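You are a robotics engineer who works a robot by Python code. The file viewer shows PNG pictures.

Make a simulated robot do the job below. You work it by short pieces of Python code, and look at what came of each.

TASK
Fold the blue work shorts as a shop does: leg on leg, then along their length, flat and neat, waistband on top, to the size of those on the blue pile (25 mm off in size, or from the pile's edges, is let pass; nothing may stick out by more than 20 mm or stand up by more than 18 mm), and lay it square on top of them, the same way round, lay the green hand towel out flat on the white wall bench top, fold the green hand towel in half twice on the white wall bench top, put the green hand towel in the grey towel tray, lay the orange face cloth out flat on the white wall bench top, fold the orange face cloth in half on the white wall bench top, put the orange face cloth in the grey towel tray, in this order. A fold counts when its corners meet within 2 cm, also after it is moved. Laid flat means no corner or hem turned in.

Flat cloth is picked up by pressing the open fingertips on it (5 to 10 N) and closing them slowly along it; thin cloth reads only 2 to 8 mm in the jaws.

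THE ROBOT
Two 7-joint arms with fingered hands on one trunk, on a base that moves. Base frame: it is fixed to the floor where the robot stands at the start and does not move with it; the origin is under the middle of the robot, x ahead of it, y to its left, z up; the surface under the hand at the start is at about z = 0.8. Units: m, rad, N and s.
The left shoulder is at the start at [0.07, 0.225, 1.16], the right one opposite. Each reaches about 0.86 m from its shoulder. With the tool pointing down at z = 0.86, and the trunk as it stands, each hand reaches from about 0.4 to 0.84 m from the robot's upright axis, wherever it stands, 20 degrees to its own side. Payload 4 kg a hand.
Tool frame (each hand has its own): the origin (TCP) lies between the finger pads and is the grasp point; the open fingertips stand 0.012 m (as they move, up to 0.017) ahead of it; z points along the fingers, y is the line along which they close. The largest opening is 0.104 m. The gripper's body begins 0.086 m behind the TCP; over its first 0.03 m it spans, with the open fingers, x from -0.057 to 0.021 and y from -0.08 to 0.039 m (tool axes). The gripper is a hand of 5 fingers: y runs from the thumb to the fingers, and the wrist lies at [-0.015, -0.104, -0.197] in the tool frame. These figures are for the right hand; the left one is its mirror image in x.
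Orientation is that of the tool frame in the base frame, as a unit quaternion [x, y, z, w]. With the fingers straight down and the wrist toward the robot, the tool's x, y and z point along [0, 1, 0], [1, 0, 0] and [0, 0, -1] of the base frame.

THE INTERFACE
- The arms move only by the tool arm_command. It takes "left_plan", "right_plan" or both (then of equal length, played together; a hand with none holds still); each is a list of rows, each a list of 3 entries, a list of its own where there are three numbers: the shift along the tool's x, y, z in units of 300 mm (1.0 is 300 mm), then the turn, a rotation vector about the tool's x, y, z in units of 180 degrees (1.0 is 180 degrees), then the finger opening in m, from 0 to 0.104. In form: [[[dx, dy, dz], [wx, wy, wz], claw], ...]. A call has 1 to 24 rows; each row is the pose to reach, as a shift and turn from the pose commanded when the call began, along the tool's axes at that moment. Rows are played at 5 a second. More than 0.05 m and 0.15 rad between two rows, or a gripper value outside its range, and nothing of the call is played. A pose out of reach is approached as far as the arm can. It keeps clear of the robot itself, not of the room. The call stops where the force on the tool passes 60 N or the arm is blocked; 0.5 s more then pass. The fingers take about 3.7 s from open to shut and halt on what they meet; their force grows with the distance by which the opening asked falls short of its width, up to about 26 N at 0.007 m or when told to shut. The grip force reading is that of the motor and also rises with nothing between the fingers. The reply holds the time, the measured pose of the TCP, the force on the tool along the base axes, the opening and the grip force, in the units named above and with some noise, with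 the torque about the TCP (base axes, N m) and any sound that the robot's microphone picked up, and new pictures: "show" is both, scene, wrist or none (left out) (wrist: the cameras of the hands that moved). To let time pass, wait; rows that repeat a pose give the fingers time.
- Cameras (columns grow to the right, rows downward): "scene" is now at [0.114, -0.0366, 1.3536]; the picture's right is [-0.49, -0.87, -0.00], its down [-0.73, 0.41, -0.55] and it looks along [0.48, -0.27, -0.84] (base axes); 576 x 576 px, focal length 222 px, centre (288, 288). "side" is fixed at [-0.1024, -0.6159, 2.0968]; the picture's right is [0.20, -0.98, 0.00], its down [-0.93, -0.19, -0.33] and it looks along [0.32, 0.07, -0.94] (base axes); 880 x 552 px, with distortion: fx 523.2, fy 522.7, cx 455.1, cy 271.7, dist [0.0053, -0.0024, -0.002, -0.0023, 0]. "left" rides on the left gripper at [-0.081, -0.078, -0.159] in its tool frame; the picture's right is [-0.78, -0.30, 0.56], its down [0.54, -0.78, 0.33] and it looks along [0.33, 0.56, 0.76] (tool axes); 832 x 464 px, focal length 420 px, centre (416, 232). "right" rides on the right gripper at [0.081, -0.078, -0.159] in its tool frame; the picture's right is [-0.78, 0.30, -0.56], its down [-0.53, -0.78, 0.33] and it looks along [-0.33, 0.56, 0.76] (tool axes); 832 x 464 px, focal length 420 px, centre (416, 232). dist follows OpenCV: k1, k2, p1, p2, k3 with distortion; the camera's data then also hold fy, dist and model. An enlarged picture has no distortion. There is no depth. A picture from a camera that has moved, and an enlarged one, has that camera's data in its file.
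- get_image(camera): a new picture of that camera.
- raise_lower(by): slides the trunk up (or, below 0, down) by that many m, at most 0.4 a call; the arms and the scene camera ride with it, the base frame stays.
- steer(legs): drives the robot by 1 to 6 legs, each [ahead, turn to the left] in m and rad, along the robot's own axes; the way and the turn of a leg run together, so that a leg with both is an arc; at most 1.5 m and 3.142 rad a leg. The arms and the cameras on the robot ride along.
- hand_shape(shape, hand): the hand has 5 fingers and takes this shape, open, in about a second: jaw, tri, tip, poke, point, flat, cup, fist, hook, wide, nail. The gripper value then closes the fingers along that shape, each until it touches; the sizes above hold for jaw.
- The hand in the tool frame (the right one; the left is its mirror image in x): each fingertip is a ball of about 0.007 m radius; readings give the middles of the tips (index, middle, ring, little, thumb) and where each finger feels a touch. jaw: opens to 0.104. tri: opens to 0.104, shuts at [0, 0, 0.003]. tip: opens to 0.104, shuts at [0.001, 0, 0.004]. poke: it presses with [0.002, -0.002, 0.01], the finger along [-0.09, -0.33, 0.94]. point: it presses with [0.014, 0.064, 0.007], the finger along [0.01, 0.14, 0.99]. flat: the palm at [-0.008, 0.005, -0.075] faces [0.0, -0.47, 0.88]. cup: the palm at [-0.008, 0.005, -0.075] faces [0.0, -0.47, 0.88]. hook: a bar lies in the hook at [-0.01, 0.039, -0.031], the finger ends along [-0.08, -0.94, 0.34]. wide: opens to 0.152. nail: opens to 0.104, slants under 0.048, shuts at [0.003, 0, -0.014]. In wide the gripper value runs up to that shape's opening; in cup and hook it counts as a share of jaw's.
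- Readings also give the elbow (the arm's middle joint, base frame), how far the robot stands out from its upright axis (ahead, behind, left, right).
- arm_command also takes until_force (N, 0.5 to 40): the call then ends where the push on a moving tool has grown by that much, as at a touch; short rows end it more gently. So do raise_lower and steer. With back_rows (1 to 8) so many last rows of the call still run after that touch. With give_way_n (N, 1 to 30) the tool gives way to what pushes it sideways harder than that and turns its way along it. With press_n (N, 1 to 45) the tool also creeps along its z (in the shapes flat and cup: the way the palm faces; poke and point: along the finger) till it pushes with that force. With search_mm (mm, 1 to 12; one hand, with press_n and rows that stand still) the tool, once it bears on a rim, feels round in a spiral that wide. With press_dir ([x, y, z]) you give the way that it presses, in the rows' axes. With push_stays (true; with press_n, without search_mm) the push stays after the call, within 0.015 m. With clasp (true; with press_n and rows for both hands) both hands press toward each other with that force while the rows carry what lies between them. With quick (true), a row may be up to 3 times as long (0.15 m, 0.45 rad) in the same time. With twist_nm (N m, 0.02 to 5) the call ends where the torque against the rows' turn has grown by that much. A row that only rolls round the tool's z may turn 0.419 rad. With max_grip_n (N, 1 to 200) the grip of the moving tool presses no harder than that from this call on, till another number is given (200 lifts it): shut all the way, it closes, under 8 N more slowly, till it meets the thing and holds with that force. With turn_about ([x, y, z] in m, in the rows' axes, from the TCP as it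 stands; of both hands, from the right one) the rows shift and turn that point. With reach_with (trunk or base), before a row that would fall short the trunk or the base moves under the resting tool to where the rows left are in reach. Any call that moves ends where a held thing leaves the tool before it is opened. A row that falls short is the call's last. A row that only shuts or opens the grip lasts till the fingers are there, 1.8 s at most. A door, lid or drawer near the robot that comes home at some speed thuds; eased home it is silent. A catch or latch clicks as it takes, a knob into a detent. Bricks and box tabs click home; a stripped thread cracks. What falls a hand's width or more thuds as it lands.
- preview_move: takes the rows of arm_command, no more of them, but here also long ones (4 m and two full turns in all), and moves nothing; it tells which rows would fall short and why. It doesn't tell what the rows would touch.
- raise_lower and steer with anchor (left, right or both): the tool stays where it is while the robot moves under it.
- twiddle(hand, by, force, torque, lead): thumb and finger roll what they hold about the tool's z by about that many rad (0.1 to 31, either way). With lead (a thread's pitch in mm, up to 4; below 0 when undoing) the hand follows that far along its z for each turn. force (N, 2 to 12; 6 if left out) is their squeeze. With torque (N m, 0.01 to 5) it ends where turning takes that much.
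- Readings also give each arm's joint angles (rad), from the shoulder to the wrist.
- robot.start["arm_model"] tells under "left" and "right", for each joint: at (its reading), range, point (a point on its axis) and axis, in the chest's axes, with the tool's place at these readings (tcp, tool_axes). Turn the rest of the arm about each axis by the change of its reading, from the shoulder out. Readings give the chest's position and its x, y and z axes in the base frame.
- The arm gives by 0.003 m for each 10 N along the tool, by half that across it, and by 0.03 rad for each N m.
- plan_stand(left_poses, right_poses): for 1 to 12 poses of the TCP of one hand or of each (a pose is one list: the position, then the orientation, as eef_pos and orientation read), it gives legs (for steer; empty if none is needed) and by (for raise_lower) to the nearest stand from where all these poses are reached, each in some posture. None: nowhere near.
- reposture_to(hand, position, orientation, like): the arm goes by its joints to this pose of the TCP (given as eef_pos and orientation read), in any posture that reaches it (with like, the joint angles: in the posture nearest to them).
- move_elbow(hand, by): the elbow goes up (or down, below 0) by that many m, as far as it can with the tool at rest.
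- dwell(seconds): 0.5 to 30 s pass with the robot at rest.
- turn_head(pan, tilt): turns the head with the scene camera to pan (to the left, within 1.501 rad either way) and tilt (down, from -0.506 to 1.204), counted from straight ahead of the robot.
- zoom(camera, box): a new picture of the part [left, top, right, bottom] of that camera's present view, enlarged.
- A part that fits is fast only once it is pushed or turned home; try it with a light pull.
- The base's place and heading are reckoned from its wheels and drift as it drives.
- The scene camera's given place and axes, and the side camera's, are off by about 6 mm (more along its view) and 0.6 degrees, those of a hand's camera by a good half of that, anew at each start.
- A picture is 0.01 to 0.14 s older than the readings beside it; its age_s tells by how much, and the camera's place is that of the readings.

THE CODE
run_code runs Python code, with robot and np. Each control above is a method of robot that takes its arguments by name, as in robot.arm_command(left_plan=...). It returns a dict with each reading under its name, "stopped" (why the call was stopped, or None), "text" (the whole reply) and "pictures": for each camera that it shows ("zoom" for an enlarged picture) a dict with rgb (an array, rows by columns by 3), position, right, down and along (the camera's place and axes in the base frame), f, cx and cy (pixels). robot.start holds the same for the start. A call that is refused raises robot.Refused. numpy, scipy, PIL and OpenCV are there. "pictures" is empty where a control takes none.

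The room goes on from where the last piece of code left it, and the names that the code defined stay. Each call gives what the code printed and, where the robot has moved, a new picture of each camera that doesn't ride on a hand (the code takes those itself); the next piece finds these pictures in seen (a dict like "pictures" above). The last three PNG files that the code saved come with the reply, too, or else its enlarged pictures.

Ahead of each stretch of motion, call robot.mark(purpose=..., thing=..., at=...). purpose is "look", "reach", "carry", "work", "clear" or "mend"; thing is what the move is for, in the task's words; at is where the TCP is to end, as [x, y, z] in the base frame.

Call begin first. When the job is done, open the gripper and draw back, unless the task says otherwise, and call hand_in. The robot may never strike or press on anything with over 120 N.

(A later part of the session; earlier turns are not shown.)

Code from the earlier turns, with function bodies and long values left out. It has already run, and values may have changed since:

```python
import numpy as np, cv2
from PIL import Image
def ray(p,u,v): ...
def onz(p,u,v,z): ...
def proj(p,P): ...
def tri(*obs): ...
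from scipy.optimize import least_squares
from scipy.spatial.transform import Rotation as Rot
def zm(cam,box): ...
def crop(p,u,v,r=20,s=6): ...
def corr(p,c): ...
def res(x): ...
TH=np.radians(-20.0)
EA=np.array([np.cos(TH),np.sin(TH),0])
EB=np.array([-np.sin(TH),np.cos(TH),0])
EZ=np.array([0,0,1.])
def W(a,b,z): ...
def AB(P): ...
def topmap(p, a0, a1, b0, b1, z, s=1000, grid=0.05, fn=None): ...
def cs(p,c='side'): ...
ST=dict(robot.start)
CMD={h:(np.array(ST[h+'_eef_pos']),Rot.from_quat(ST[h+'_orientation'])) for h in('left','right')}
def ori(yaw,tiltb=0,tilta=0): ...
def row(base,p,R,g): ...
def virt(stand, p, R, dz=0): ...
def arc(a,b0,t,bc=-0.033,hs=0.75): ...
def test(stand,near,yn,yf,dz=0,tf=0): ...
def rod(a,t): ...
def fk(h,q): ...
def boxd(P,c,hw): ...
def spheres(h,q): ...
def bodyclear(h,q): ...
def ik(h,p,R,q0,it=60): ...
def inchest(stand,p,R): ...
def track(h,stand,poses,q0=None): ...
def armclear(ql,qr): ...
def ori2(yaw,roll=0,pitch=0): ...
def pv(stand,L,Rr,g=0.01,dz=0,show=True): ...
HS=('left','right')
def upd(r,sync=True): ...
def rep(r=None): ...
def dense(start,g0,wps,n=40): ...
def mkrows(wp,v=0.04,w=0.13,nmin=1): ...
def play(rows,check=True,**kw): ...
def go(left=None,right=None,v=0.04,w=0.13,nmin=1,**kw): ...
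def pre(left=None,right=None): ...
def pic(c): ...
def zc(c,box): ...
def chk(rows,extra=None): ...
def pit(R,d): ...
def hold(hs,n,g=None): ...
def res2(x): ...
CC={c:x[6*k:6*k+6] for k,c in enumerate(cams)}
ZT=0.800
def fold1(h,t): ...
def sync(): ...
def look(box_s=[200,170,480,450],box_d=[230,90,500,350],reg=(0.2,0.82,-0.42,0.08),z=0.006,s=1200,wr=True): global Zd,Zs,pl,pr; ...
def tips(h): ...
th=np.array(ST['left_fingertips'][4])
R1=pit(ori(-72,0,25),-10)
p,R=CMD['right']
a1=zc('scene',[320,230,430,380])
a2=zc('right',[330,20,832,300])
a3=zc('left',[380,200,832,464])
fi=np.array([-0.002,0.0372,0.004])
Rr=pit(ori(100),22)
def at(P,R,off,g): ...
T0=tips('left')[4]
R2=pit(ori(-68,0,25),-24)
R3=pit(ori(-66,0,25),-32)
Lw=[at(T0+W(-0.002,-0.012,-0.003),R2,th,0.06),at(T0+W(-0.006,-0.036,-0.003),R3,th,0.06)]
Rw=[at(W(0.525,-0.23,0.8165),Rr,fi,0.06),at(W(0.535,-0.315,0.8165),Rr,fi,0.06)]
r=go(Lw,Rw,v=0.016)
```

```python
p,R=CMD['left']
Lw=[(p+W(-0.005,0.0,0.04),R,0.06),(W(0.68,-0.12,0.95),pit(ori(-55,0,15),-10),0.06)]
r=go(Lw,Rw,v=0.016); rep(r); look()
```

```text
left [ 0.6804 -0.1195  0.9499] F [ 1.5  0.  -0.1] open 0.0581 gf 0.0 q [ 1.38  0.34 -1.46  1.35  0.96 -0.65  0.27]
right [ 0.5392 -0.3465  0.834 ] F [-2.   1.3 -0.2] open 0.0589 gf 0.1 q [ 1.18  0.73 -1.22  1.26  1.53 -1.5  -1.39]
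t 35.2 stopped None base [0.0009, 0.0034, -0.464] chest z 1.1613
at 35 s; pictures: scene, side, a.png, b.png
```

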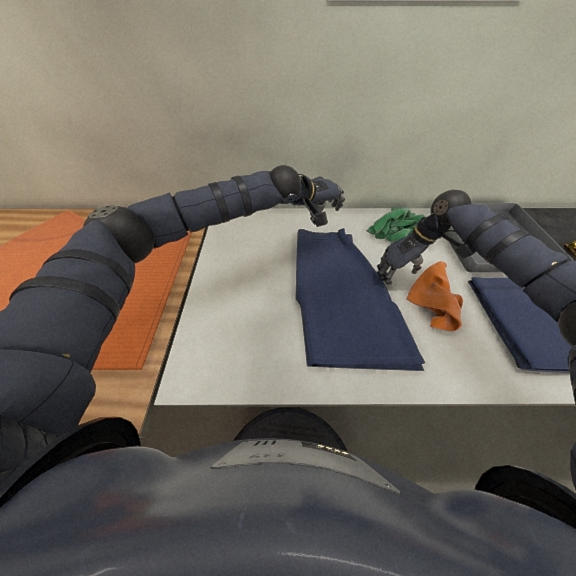

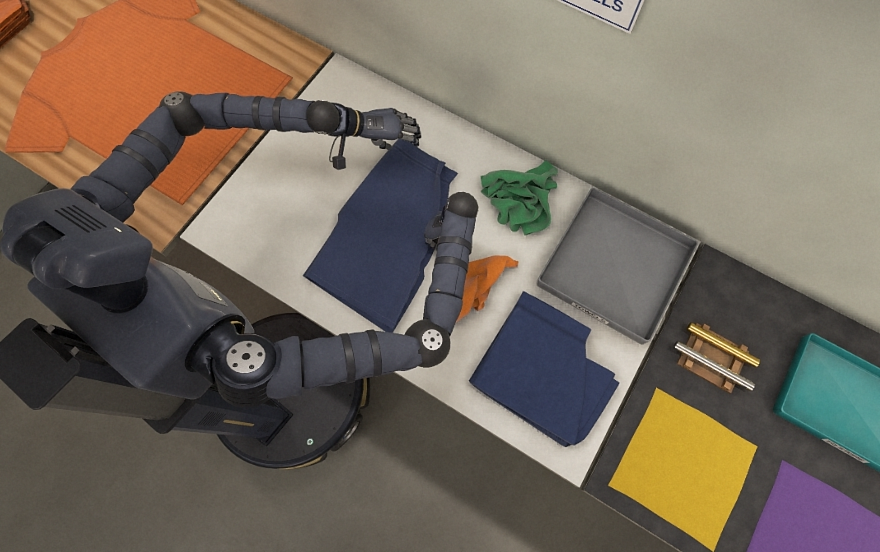

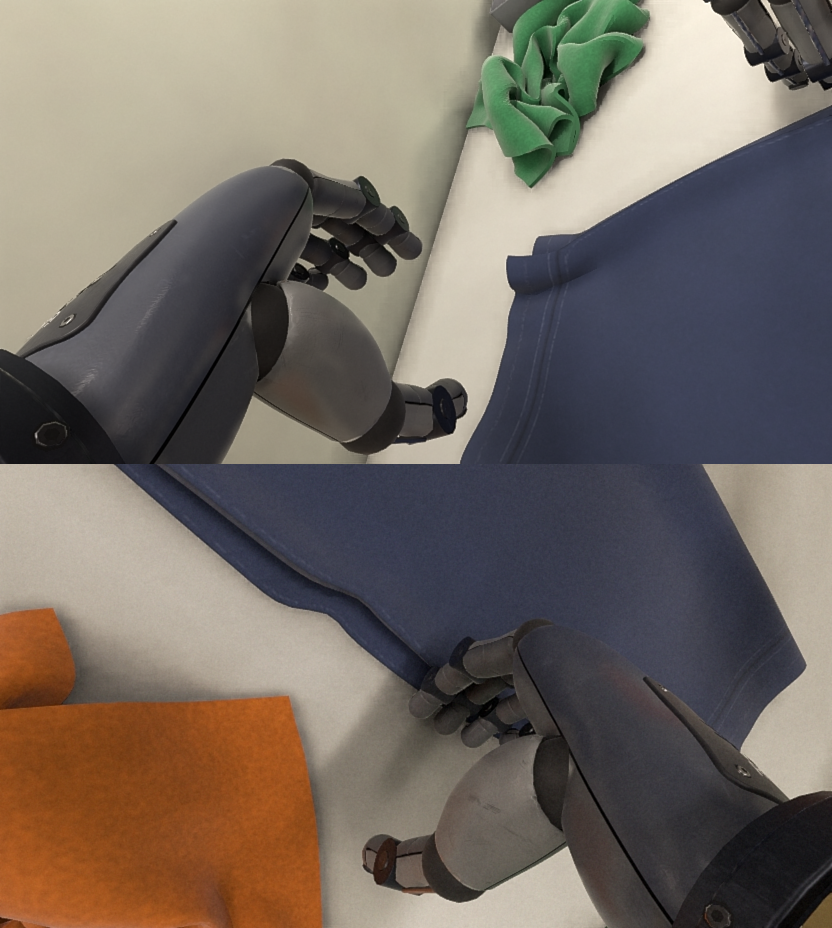

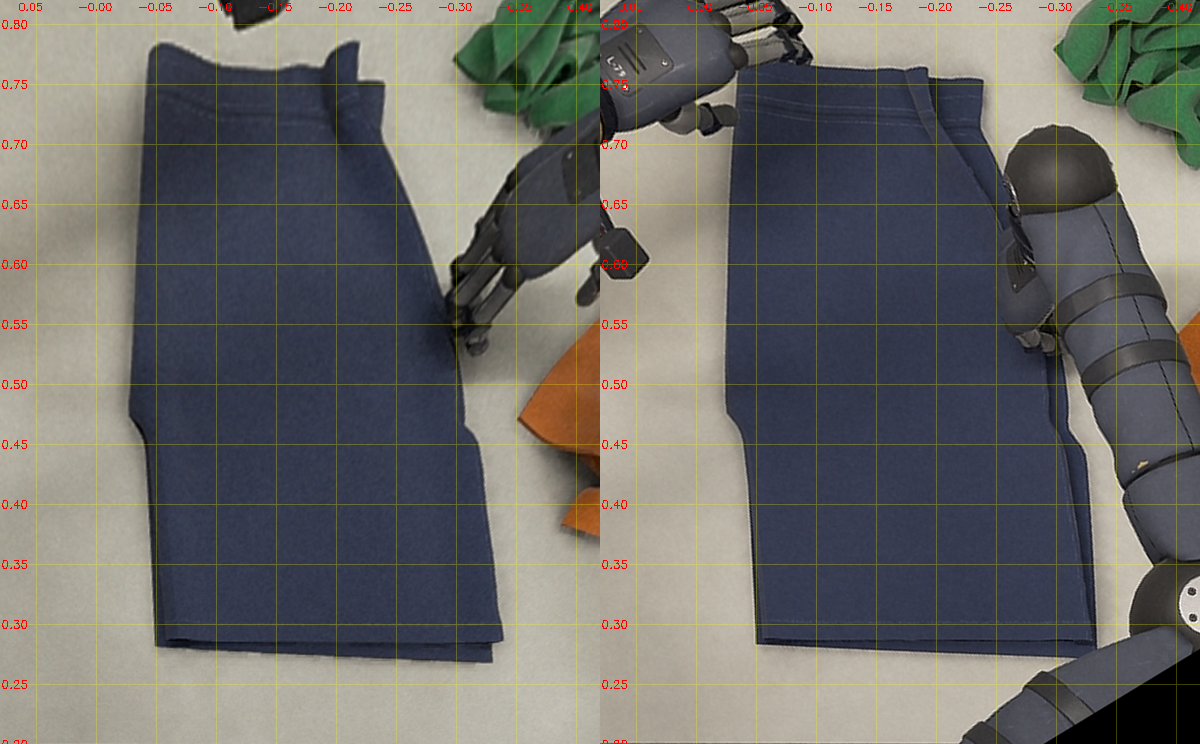

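```python
A1=zc('scene',[280,205,380,305]); A2=zc('side',[380,125,480,205]); A3=zc('left',[430,200,650,464])
Image.fromarray(A1['rgb']).save('a.png');Image.fromarray(A2['rgb']).save('b.png');Image.fromarray(A3['rgb']).save('c.png')
```

```text
at 35 s; pictures: a.png, b.png, c.png
```

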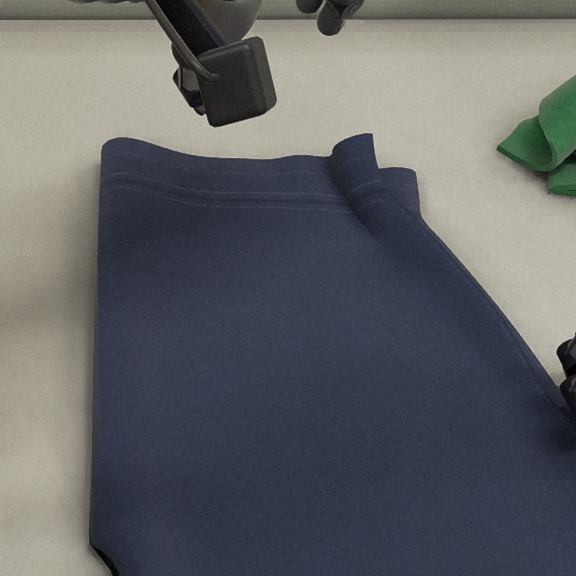

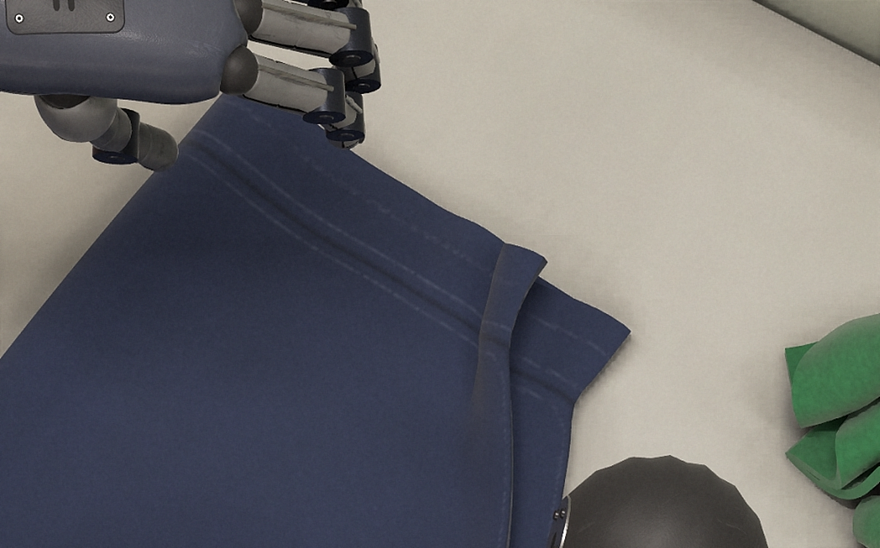

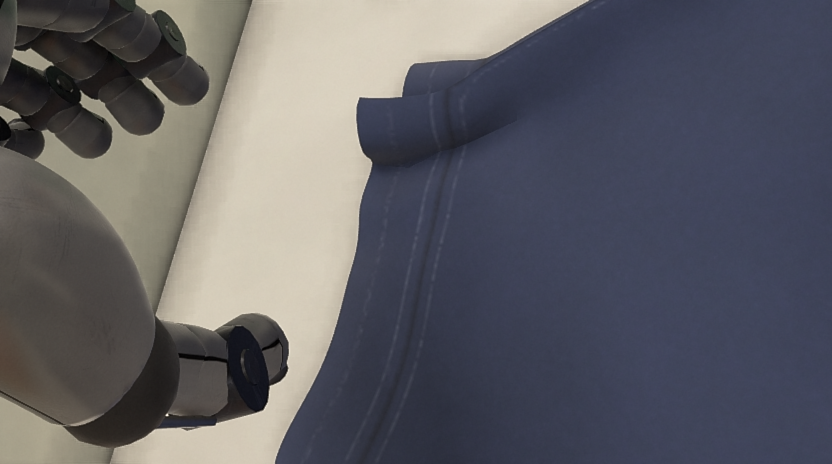

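```python
def T(*o):
    X,e=tri(*o); print(AB(X).round(4),np.round(e,4)); return AB(X)
T((A1,373,134),(A2,547,260),(A3,359,97))
T((A1,331,156),(A2,505,243),(A3,372,162))
T((A1,416,169),(A2,631,331),(A3,412,64))
T((A1,380,168),(A2,510,345),(A3,447,90))
print(AB(onz(A1,112,138,0.825)),AB(onz(A1,112,138,0.82)),AB(onz(A1,112,138,0.83)))
B1=zc('side',[460,280,630,460]); B2=zc('scene',[456,260,576,380])
Image.fromarray(B1['rgb']).save('a.png');Image.fromarray(B2['rgb']).save('b.png')
```

```text
[ 0.7457 -0.2056  0.8413] [0.0023 0.0008 0.0016]
[ 0.7504 -0.1828  0.8222] [0.0042 0.0038 0.0005]
[ 0.7531 -0.2409  0.8061] [0.0022 0.0008 0.0014]
[ 0.7103 -0.2081  0.8357] [0.0057 0.0029 0.0036]
[ 0.76033181 -0.04932843  0.825     ] [ 0.76629795 -0.04976278  0.82      ] [ 0.75436567 -0.04889408  0.83      ]
at 35 s; pictures: a.png, b.png
```

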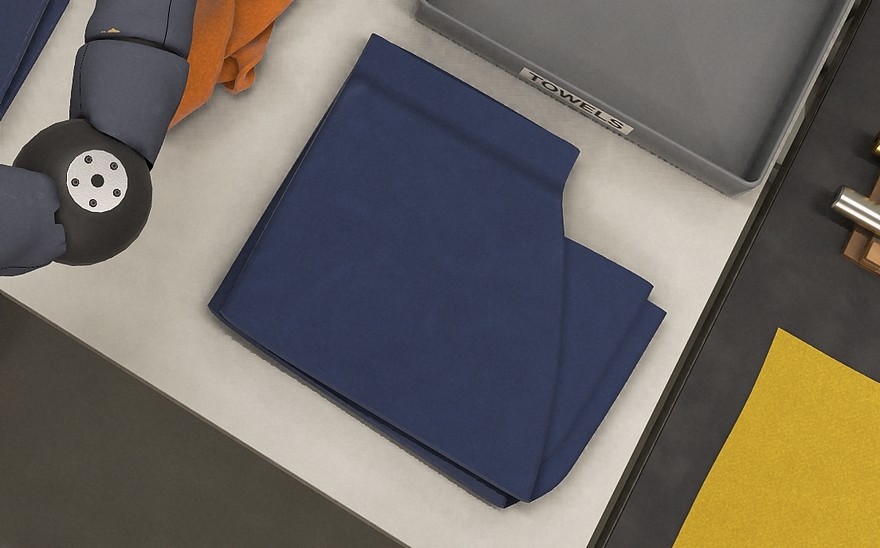

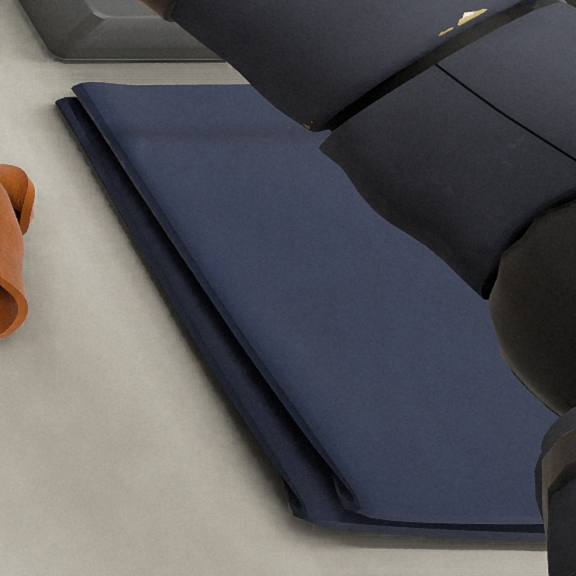

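```python
sync()
RLh=pit(ori(-75,0,10),-3); RRh=pit(ori(40,0,0),0)*Rot.from_rotvec([0,np.radians(-4),0])
print(AB(RRh.apply([0,0,1])))
Lw=[(W(0.715,-0.055,0.88),RLh,0.025),(W(0.724,-0.042,0.826),RLh,0.012)]
Rw=[(W(0.62,-0.28,0.89),pit(ori(70),10),0.04),(W(0.722,-0.155,0.824),RRh,0.02)]
Rw=[(W(0.58,-0.32,0.88),pit(ori(80),14),0.045),(W(0.70,-0.17,0.875),RRh,0.025),(W(0.722,-0.152,0.824),RRh,0.02)]
Lw=[(W(0.70,-0.08,0.92),pit(ori(-65,0,12),-6),0.04)]+Lw
rows=mkrows({'left':Lw,'right':Rw},0.035)
print(len(rows['left']),chk(rows,{'left':[rows['left'][-1]],'right':[(W(0.722,-0.24,0.818),RRh,0.02)]}))
```

```text
[ 0.0448386  -0.05343656 -0.99756405]
11 every row is in reach
at 35 s; pictures: scene, side
```

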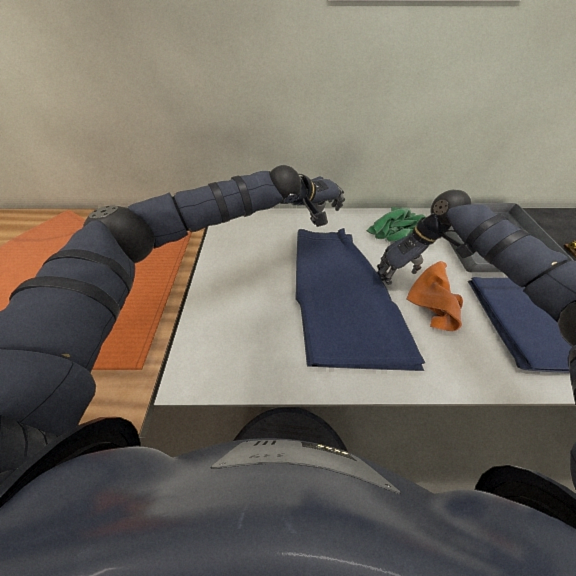

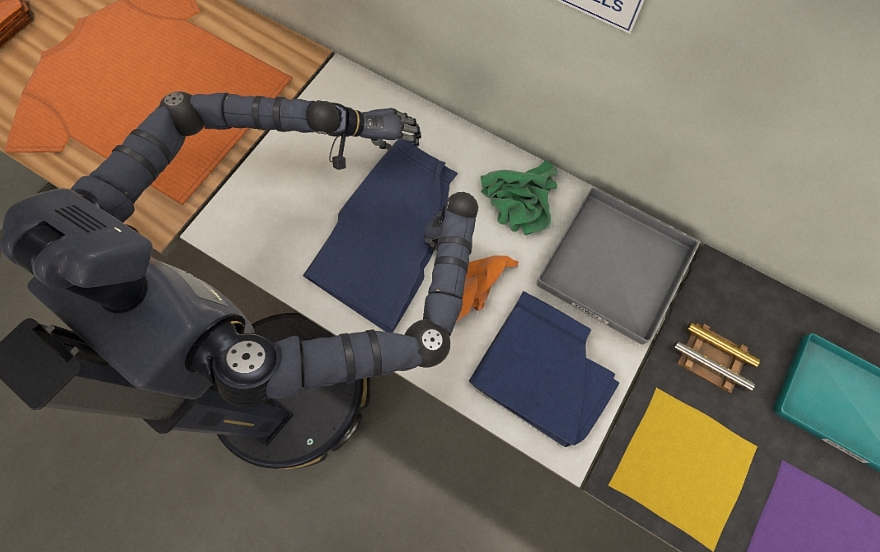

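```python
RRh=ori(40)
Rw=[(W(0.58,-0.32,0.88),pit(ori(80),14),0.045),(W(0.70,-0.17,0.875),RRh,0.025),(W(0.722,-0.152,0.820),RRh,0.02)]
Lw[-1]=(W(0.724,-0.042,0.819),RLh,0.012)
robot.mark(purpose='mend',thing='blue work shorts',at=W(0.722,-0.228,0.817).tolist())
r=go(Lw,Rw,v=0.035); rep(r)
r=play(hold(['left'],6),press_n=14,push_stays=True); rep(r)
p,R=CMD['right']
rows={'right':[(p,R,0.02)]*2+[(p+W(0,-0.075*k/9,0),R,0.02) for k in range(1,10)]}
r=play(rows,press_n=3); rep(r); look(box_s=[260,180,420,340],box_d=[350,100,490,240],reg=(0.55,0.82,-0.32,0.03),s=1700)
```

```text
left [ 0.7238 -0.0422  0.8193] F [ 1.  -1.2  2. ] open 0.0103 gf 0.1 q [ 1.23  0.17 -1.29  0.64  1.72 -0.84 -1.05]
right [ 0.7218 -0.1528  0.8194] F [-0.9  1.   1.1] open 0.0209 gf 0.0 q [ 1.22  0.15 -1.14  0.59  1.39 -0.9  -0.55]
t 38.3 stopped None base [0.0009, 0.0034, -0.464] chest z 1.1613
left [ 0.725  -0.0441  0.8152] F [-2.6  0.5 12.3] open 0.0129 gf 0.1 q [ 1.22  0.15 -1.27  0.59  1.73 -0.84 -1.1 ]
right [ 0.7199 -0.152   0.8203] F [0.1 0.8 0.6] open 0.0201 gf 0.0 q [ 1.21  0.15 -1.14  0.6   1.38 -0.9  -0.54]
t 40.0 stopped None base [0.0009, 0.0034, -0.464] chest z 1.1613
left [ 0.7254 -0.0431  0.8164] F [-1.1  2.1 14. ] open 0.0103 gf 0.0 q [ 1.22  0.15 -1.26  0.59  1.73 -0.84 -1.1 ]
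right [ 0.7196 -0.2271  0.8173] F [-0.9  3.5  1.3] open 0.0209 gf 0.0 q [ 1.21  0.23 -1.05  0.52  1.45 -0.95 -0.74]
t 42.7 stopped None base [0.0009, 0.0034, -0.464] chest z 1.1613
at 43 s; pictures: scene, side, a.png, b.png
```

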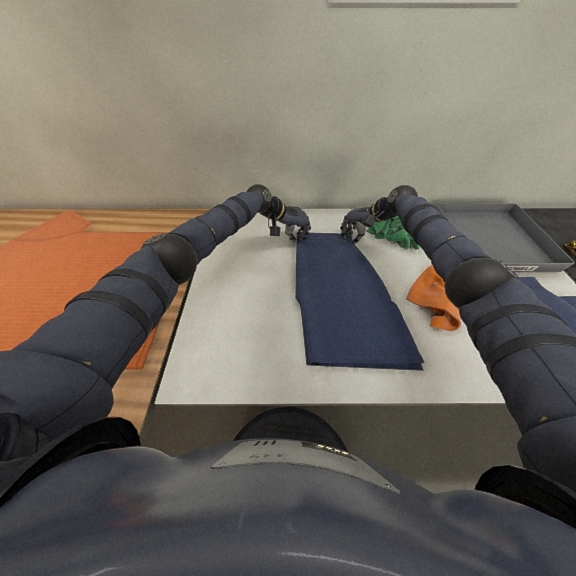

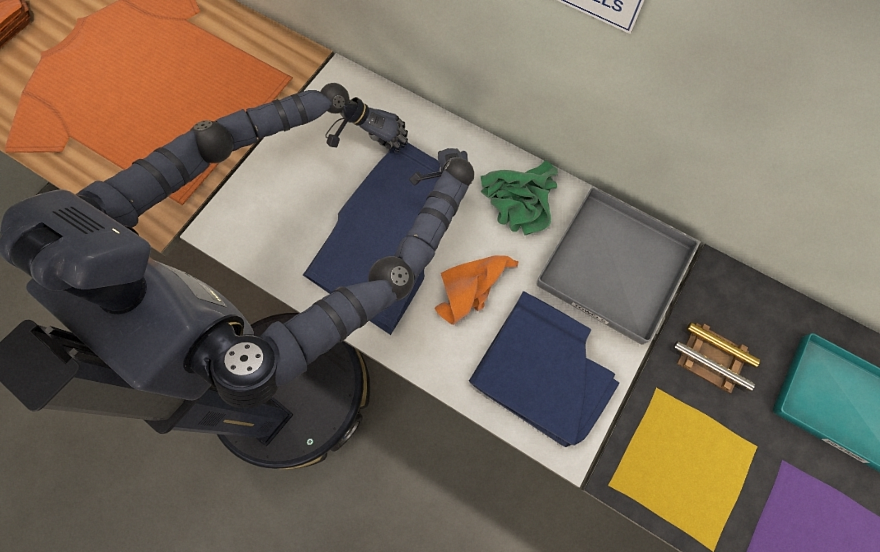

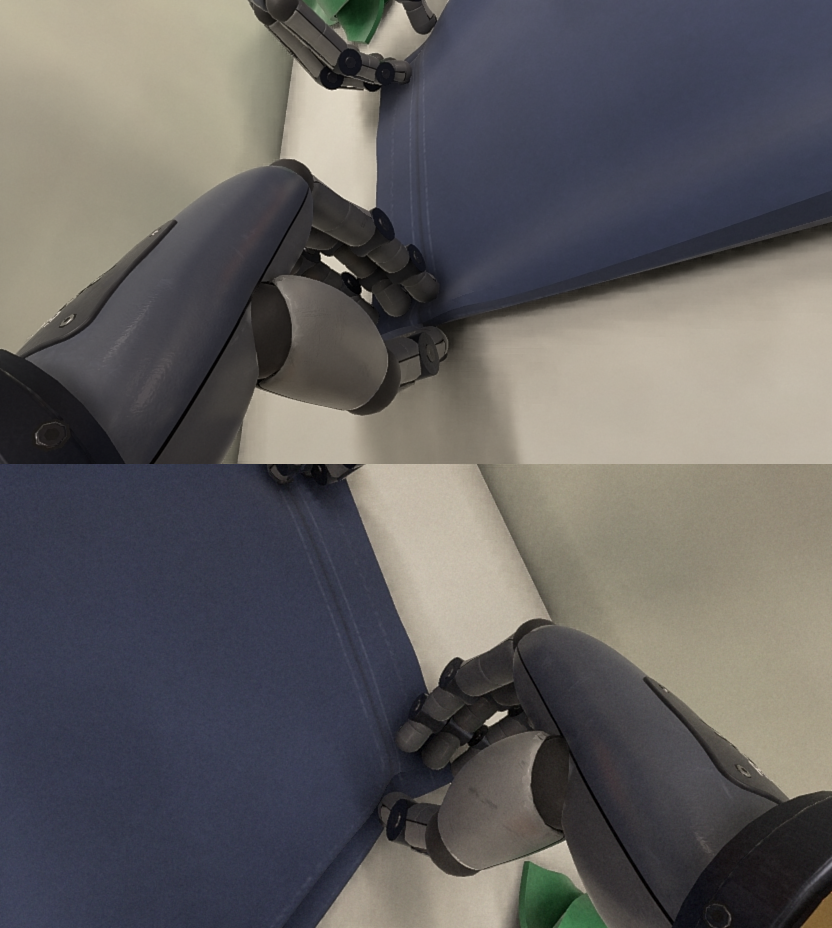

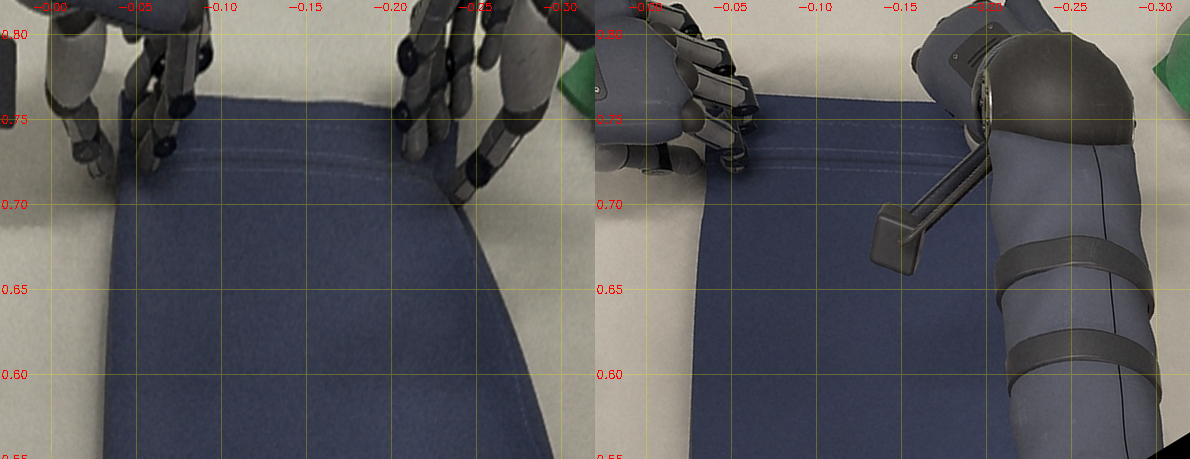

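```python
def oo(h,yaw=0,pitch=0,roll=8):
    s=1 if h=='right' else -1
    return Rot.from_rotvec(EZ*np.radians(yaw))*ori(0,0,pitch)*Rot.from_rotvec([0,np.radians(s*roll),0])
print(AB(oo('right').apply([0,0,1])),AB(oo('left').apply([0,0,1])))
def pickp(h): 
    b=-0.068 if h=='left' else -0.262
    return [(W(0.486,b,z),oo(h,-2,p)) for z,p in((0.9,0),(0.816,0),(0.95,10),(1.1,25))]
def placep(h):
    b=-0.60 if h=='left' else -0.795
    return [(W(a,b,z),oo(h,0,p)) for a,z,p in((0.555,1.1,25),(0.47,1.02,35),(0.38,0.94,40),(0.295,0.86,45),(0.25,0.87,45))]
def ev(stand,f,q0):
    o={h:track(h,stand,f(h),q0[h]) for h in HS}
    return max(o[h][1].max() for h in HS),min(bodyclear(h,q).min() for h in HS for q in o[h][0])
q0={'left':np.array([0.9,0.5,-1.0,1.4,1.0,-1.2,0.5]),'right':np.array([0.9,0.5,-1.0,1.4,1.0,-1.2,0.5])}
for sa in(-0.08,-0.15,-0.22):
  for sb in(-0.35,-0.45,-0.55):
    s=''
    for f,hds in((pickp,(0,15,30)),(placep,(0,-15,-30))):
      for hd in hds:
        e,c=ev((sa,sb,hd,1.2),f,q0); s+=' %3d:%.2f/%.2f'%(hd,e,c)
      s+=' |'
    print(sa,sb,s)
```

```text
[-4.11833991e-17  1.39173101e-01 -9.90268069e-01] [ 4.11833991e-17 -1.39173101e-01 -9.90268069e-01]
-0.08 -0.35    0:0.00/0.04  15:0.00/0.07  30:0.00/0.05 |   0:0.00/-0.06 -15:0.00/-0.03 -30:0.00/-0.01 |
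-0.08 -0.45    0:0.00/0.00  15:0.00/0.04  30:0.00/0.06 |   0:0.00/-0.03 -15:0.00/-0.03 -30:0.00/-0.03 |
-0.08 -0.55    0:0.13/-0.01  15:0.00/0.01  30:0.00/0.05 |   0:0.00/-0.03 -15:0.00/-0.03 -30:0.00/-0.03 |
-0.15 -0.35    0:0.00/0.03  15:0.00/0.07  30:0.00/0.02 |   0:0.09/-0.02 -15:0.00/-0.01 -30:0.00/0.02 |
-0.15 -0.45    0:0.00/-0.01  15:0.00/0.04  30:1.22/-0.05 |   0:0.00/0.00 -15:0.00/0.01 -30:0.00/0.00 |
-0.15 -0.55    0:1.46/-0.01  15:0.00/-0.01  30:0.06/0.05 |   0:0.00/0.00 -15:0.00/-0.01 -30:0.00/-0.02 |
-0.22 -0.35    0:0.00/0.01  15:0.00/0.05  30:0.07/0.01 |   0:1.28/-0.05 -15:0.00/0.01 -30:0.09/0.03 |
-0.22 -0.45    0:1.41/-0.05  15:1.25/-0.05  30:1.14/-0.05 |   0:0.00/0.01 -15:0.00/0.04 -30:0.05/0.02 |
-0.22 -0.55    0:0.30/-0.01  15:0.06/0.00  30:0.13/0.04 |   0:0.00/0.04 -15:0.00/0.04 -30:0.79/-0.00 |
at 43 s; pictures: none, as the robot has not moved
```

```python
for stand,dz_ in[((-0.15,-0.42,0),0),((-0.15,-0.42,0),0.1),((-0.12,-0.42,0),0.1),((-0.18,-0.40,0),0.05),((-0.18,-0.40,-6),0.05)]:
    t=pv(stand,pickp('left')+placep('left'),pickp('right')+placep('right'),dz=dz_)
```

```text
(-0.15, -0.42, 0) 0 every row is in reach
(-0.15, -0.42, 0) 0.1 right hand would fall short: row 2 (row 2: the arm would meet the robot's body; short by 0.009 m and 0.0 rad; another posture of the arm reaches the last pose; with reach_with the robot looks for a place from which the rows are in reach)
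(-0.12, -0.42, 0) 0.1 every row is in reach
(-0.18, -0.4, 0) 0.05 every row is in reach
(-0.18, -0.4, -6) 0.05 right hand would fall short: row 1, 2, 3 (row 1: the arm would meet the robot's body; short by 0.009 m and 0.017 rad; another posture of the arm reaches the last pose; with reach_with the robot looks for a place from which the rows are in reach)
at 43 s; pictures: scene, side
```

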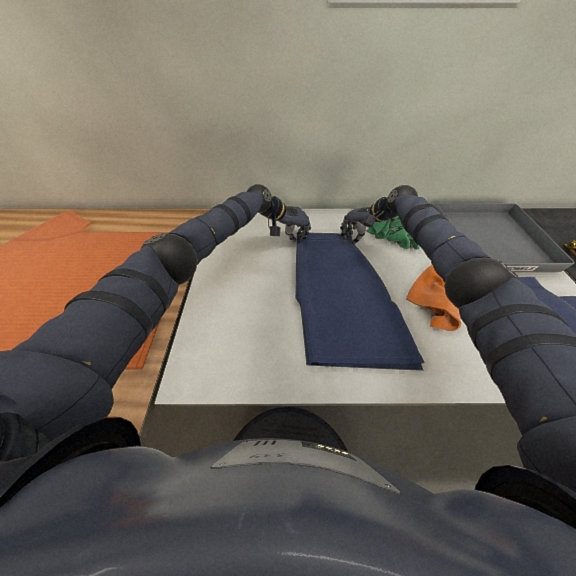

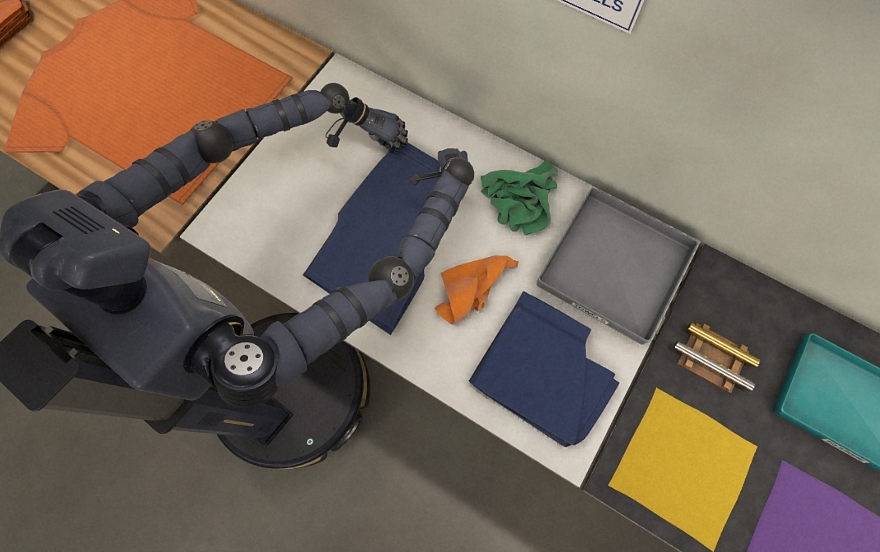

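```python
r=play(hold(['right'],5),press_n=12); rep(r)
sync()
pL,RL_=CMD['left'];pR,RR_=CMD['right']
Lw=[(pL+W(-0.005,0.005,0.045),RL_,0.02),(W(0.56,0.30,1.04),oo('left',-8,0),0.07)]
Rw=[(pR+W(-0.005,0,0.045),RR_,0.025),(W(0.50,-0.33,1.04),oo('right',-6,0),0.07)]
robot.mark(purpose='clear',thing='blue work shorts',at=Rw[-1][0].tolist())
r=go(Lw,Rw,v=0.045); rep(r); look(wr=False)
A1=zc('scene',[280,205,380,305]); Image.fromarray(A1['rgb']).save('a.png')
```

```text
left [ 0.7252 -0.0428  0.8157] F [ 0.2  1.1 13.6] open 0.0122 gf 0.1 q [ 1.22  0.14 -1.26  0.58  1.73 -0.83 -1.11]
right [ 0.7211 -0.2259  0.8155] F [-2.9  1.5 10.5] open 0.0205 gf 0.1 q [ 1.2   0.22 -1.04  0.5   1.45 -0.94 -0.76]
t 44.2 stopped None base [0.0009, 0.0034, -0.464] chest z 1.1613
left [0.5627 0.2989 1.0337] F [ 0.  -0.3 -0.5] open 0.0695 gf 0.1 q [ 1.5   1.37 -1.28  1.91  1.41 -1.17  0.58]
right [ 0.5048 -0.3305  1.0345] F [-0.7  0.1  0.4] open 0.0688 gf 0.1 q [ 1.24  1.12 -0.94  1.99  1.2  -1.4   0.83]
t 47.4 stopped None base [0.001, 0.0034, -0.464] chest z 1.1616
at 47 s; pictures: scene, side, b.png, a.png
```

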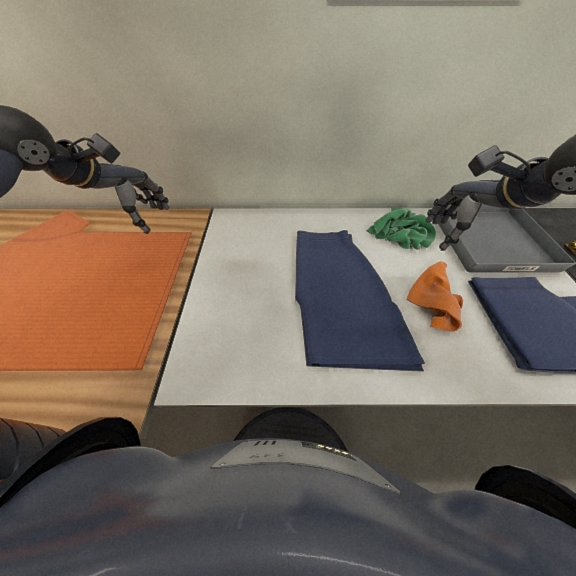

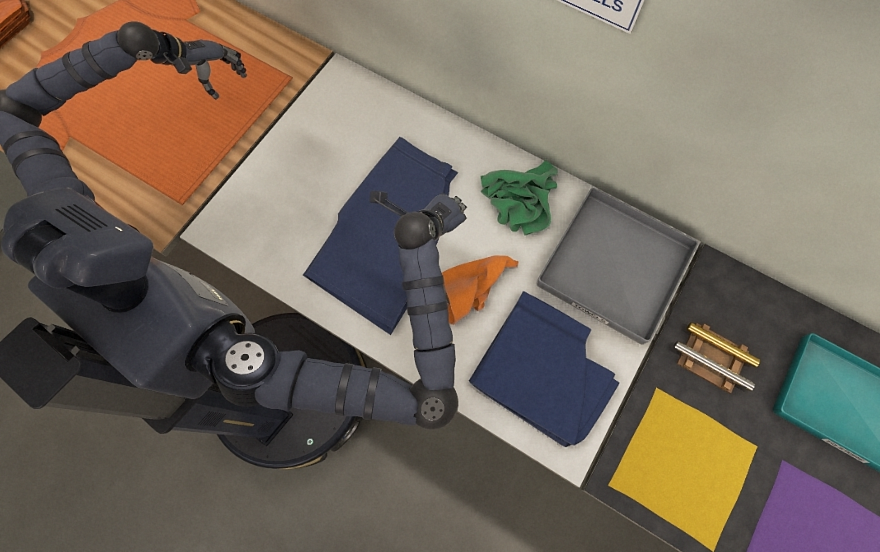

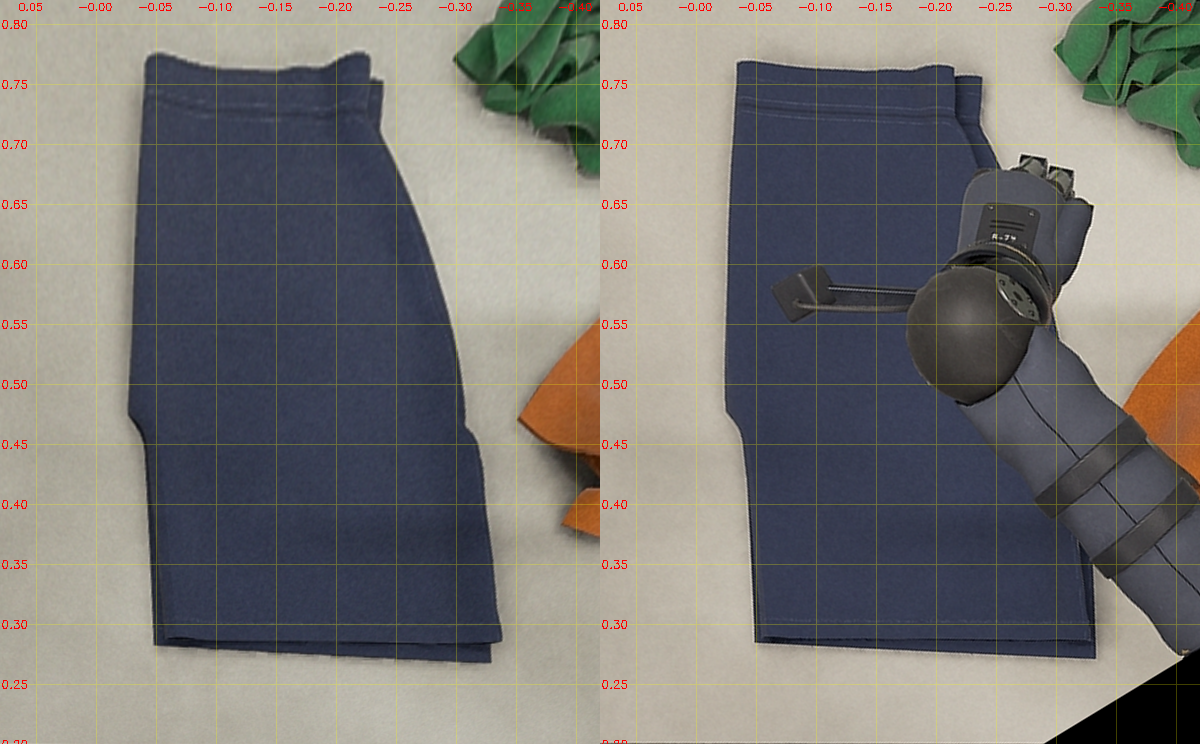

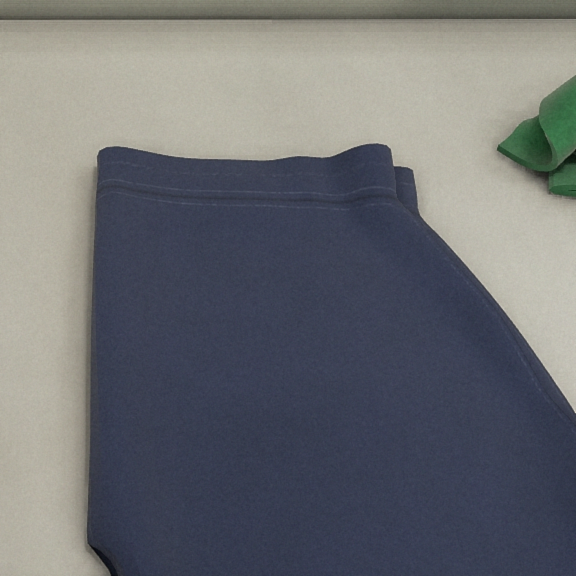

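```python
REF=zc('scene',[0,100,576,576])
robot.mark(purpose='reach',thing='blue work shorts',at=W(0.486,-0.262,0.82).tolist())
r=upd(robot.steer(legs=[[0,float(np.radians(88.4))],[-0.315,0],[-0.16,float(np.radians(-82))]])); rep(r)
x_,y_,h_=r['robot x, y, heading']; print(AB([x_,y_,0]),np.degrees(h_-TH), AB(r['chest position']))
Zs=zc('scene',[0,100,576,576]); Zd=pic('side')
topmap(Zs,0.15,0.97,-1.0,0.35,ZT,900,fn='a.png');topmap(Zd,0.15,0.97,-1.0,0.35,ZT,900,fn='b.png');
```

```text
left [ 0.3771 -0.0572  1.0338] F [ 1.3  0.4 -0.1] open 0.0695 gf 0.0 q [ 1.49  1.37 -1.27  1.91  1.41 -1.17  0.58]
right [ 0.3788 -0.6884  1.035 ] F [-0.2 -0.6 -0.5] open 0.0688 gf 0.0 q [ 1.24  1.11 -0.94  1.99  1.2  -1.4   0.83]
t 57.1 stopped None base [-0.2834, -0.3277, -0.364] chest z 1.1616
[-0.15422889 -0.40486578  0.        ] -0.8556637427619654 [-0.15389481 -0.4078303   1.1616    ]
at 57 s; pictures: scene, side, a.png, b.png
```

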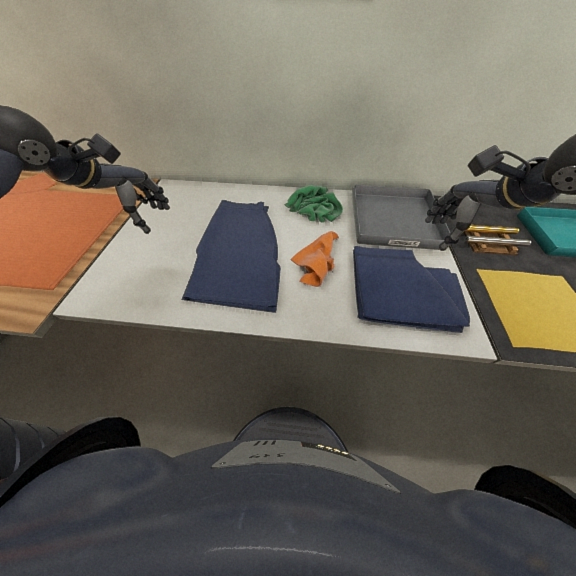

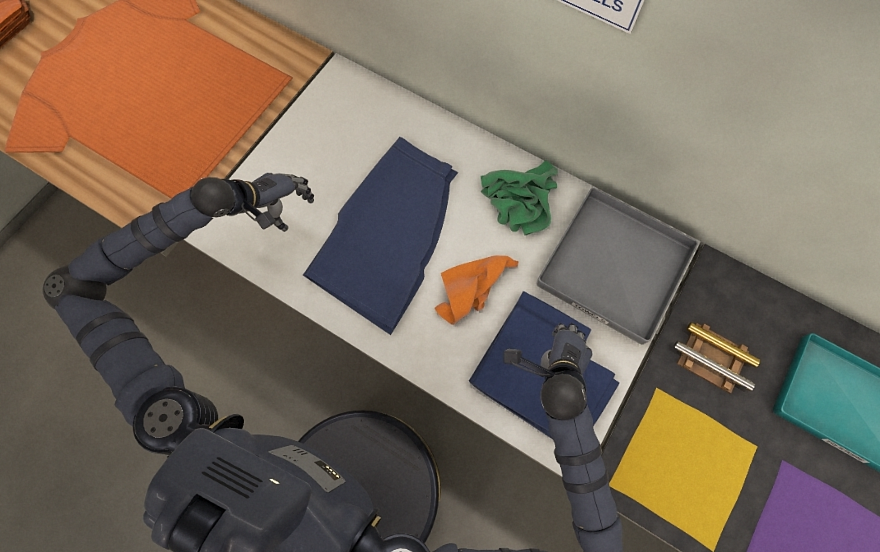

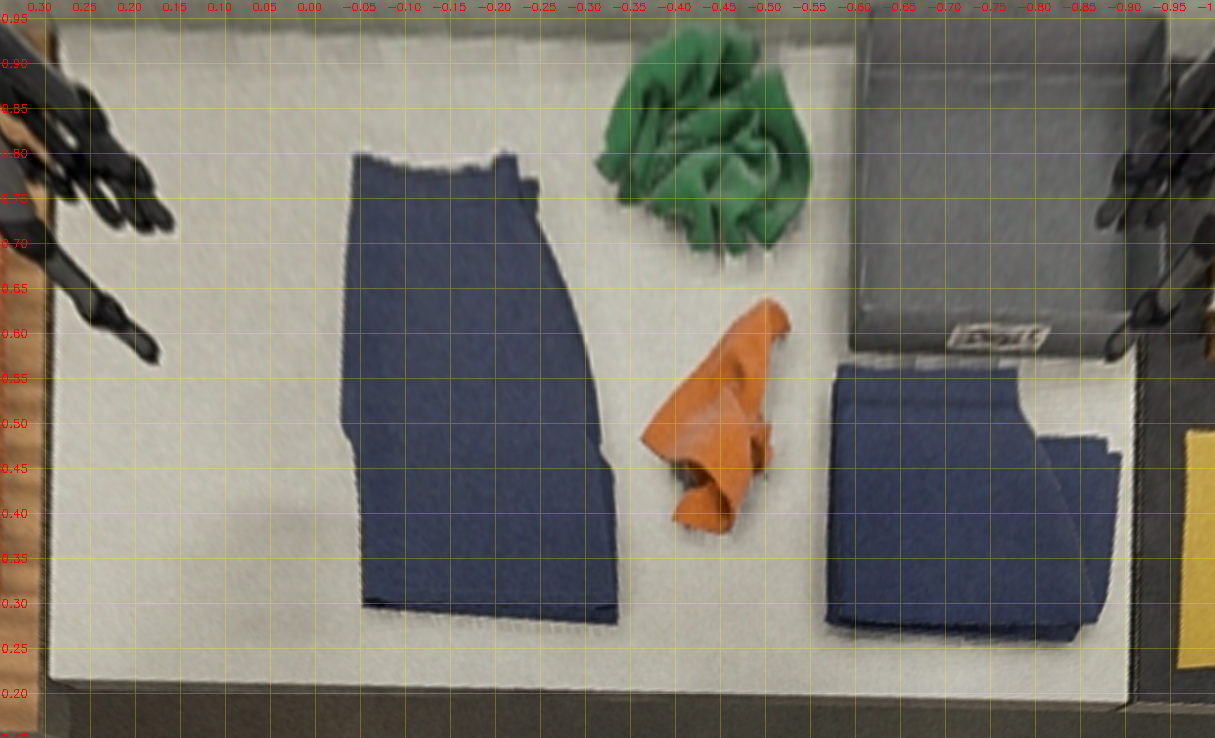

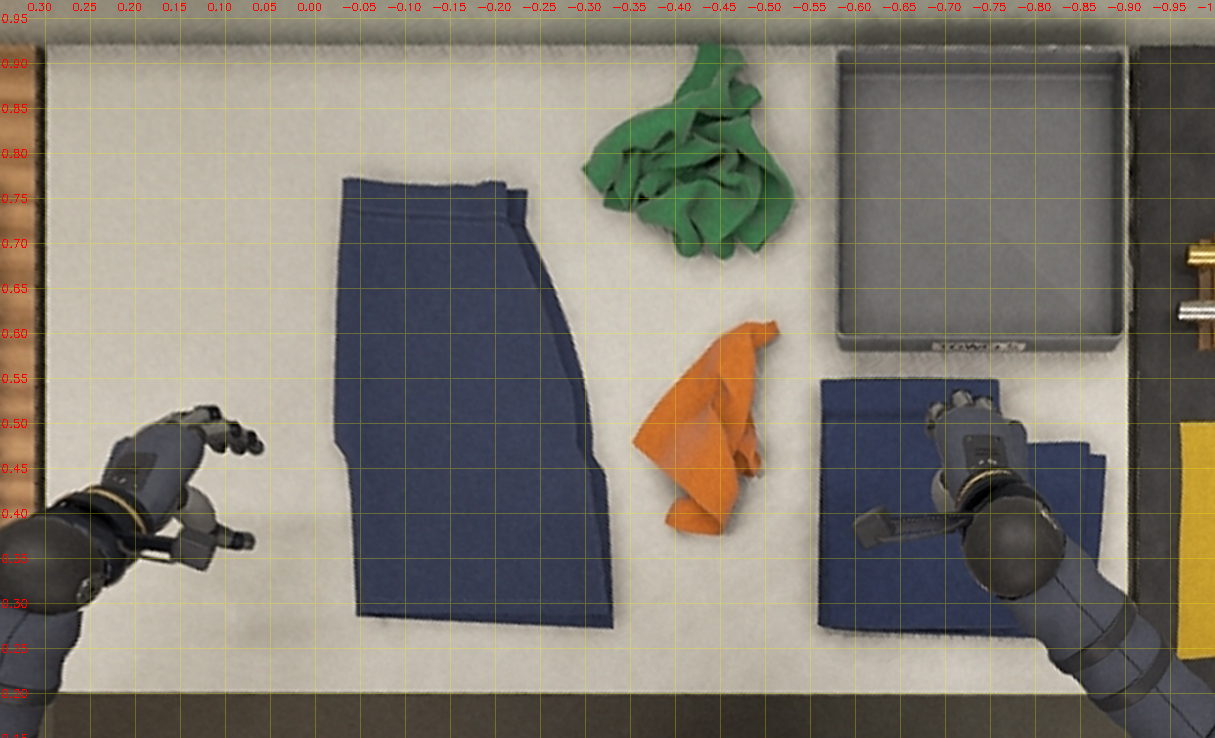

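```python
from scipy.ndimage import map_coordinates, gaussian_filter1d
EA0,EB0,TH0=EA.copy(),EB.copy(),TH
ORG=np.zeros(3)
def W(a,b,z): return a*EA+b*EB+z*EZ      # direction
def P_(a,b,z): return ORG+W(a,b,z)       # point in told frame
def AB(P): P=np.r_[P,0][:3] if len(P)==2 else np.asarray(P); return np.array([P@EA,P@EB,P[2]])
def PB(P): return AB(np.asarray(P)-ORG)
def cs(p,c='side'):
    q=corr(p,CC[c])
    if c=='side':
        M=np.array([EA,EB,EZ]).T@np.array([EA0,EB0,EZ])
        q['position']=ORG+M@q['position']
        for k in('right','down','along'): q[k]=M@q[k]
    return q
_tm=topmap
def topmap(p,*a,**k):
    q=dict(p); q['position']=np.array(p['position'])-ORG; return _tm(q,*a,**k)
def T(*o):
    X,e=tri(*o); print(PB(X).round(4),np.round(e,4)); return PB(X)
def rep(r=None):
    r=r or ST
    for h in HS:
        print(h,PB(ST[h+'_eef_pos']).round(4),'F',AB(ST[h+'_force']).round(1),'open',ST[h+'_opening'],'gf',ST[h+'_gripper_force'],'q',np.round(ST[h+'_joint angles'],2))
    print('t',ST['time_s'],'stopped',r.get('stopped'),'chest',PB(ST['chest position']).round(3),'hd',round(np.degrees(ST['robot x, y, heading'][2]-TH),1))
def zat(c,a,b,half):
    p=pic(c); u,v=proj(p,P_(a,b,ZT)); H,Wd=p['rgb'].shape[:2]
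    u=min(max(u,half),Wd-half); v=min(max(v,half),H-half)
    return zc(c,[int(u-half),int(v-half),int(u+half),int(v+half)])
def edges(p):
    g=p['rgb'].astype(float).min(2); H,Wd=g.shape; out=[]
    s=np.linspace(-0.035,0.035,141)
    for kind,c0,rng in(('F',0.2,np.arange(-0.88,0.285,0.01)),('L',0.297,np.arange(0.22,0.9,0.01)),('R',-0.902,np.arange(0.22,0.55,0.01))):
        for t in rng:
            if kind=='F': ab=np.c_[c0+s,t+0*s]
            elif kind=='L': ab=np.c_[t+0*s,c0-s]
            else: ab=np.c_[t+0*s,c0+s]
            uv=proj(p,ORG+ab[:,:1]*EA+ab[:,1:]*EB+ZT*EZ)
            if uv.min()<2 or uv[:,0].max()>Wd-3 or uv[:,1].max()>H-3: continue
            v=map_coordinates(g,[uv[:,1],uv[:,0]],order=1); dv=gaussian_filter1d(v,2,order=1); i=dv.argmax()
            if 12<i<128 and v[i+10]>120 and v[i-10]<100: out.append((kind,*ab[i]))
    return out
def fitl(E):
    res={}
    for k in 'FLR':
        X=np.array([e[1:] for e in E if e[0]==k])
        if len(X)>4:
            t,c=(X[:,1],X[:,0]) if k=='F' else (X[:,0],X[:,1])
            f=least_squares(lambda p:p[0]+p[1]*t-c,[np.median(c),0],loss='cauchy',f_scale=0.001).x; res[k]=(f.round(4),len(X))
    return res
print('side',fitl(edges(pic('side'))),'\nold scene',fitl(edges(REF)))
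E=edges(zat('scene',0.3,0.2,90))+edges(zat('scene',0.3,-0.8,90))+edges(zat('scene',0.2,-0.3,90)); print('new',fitl(E))
```

```text
side {'F': (array([0.2008, 0.0018]), 114), 'L': (array([ 0.3005, -0.0016]), 53), 'R': (array([-0.9016, -0.0031]), 24)} 
old scene {'F': (array([0.2004, 0.0064]), 90), 'L': (array([ 0.2994, -0.0029]), 68)}
new {'F': (array([0.2097, 0.0219]), 119), 'L': (array([ 0.298, -0.018]), 49), 'R': (array([-0.8988, -0.0224]), 34)}
at 57 s; pictures: 137_zoom.png, 139_zoom.png, 141_zoom.png
```

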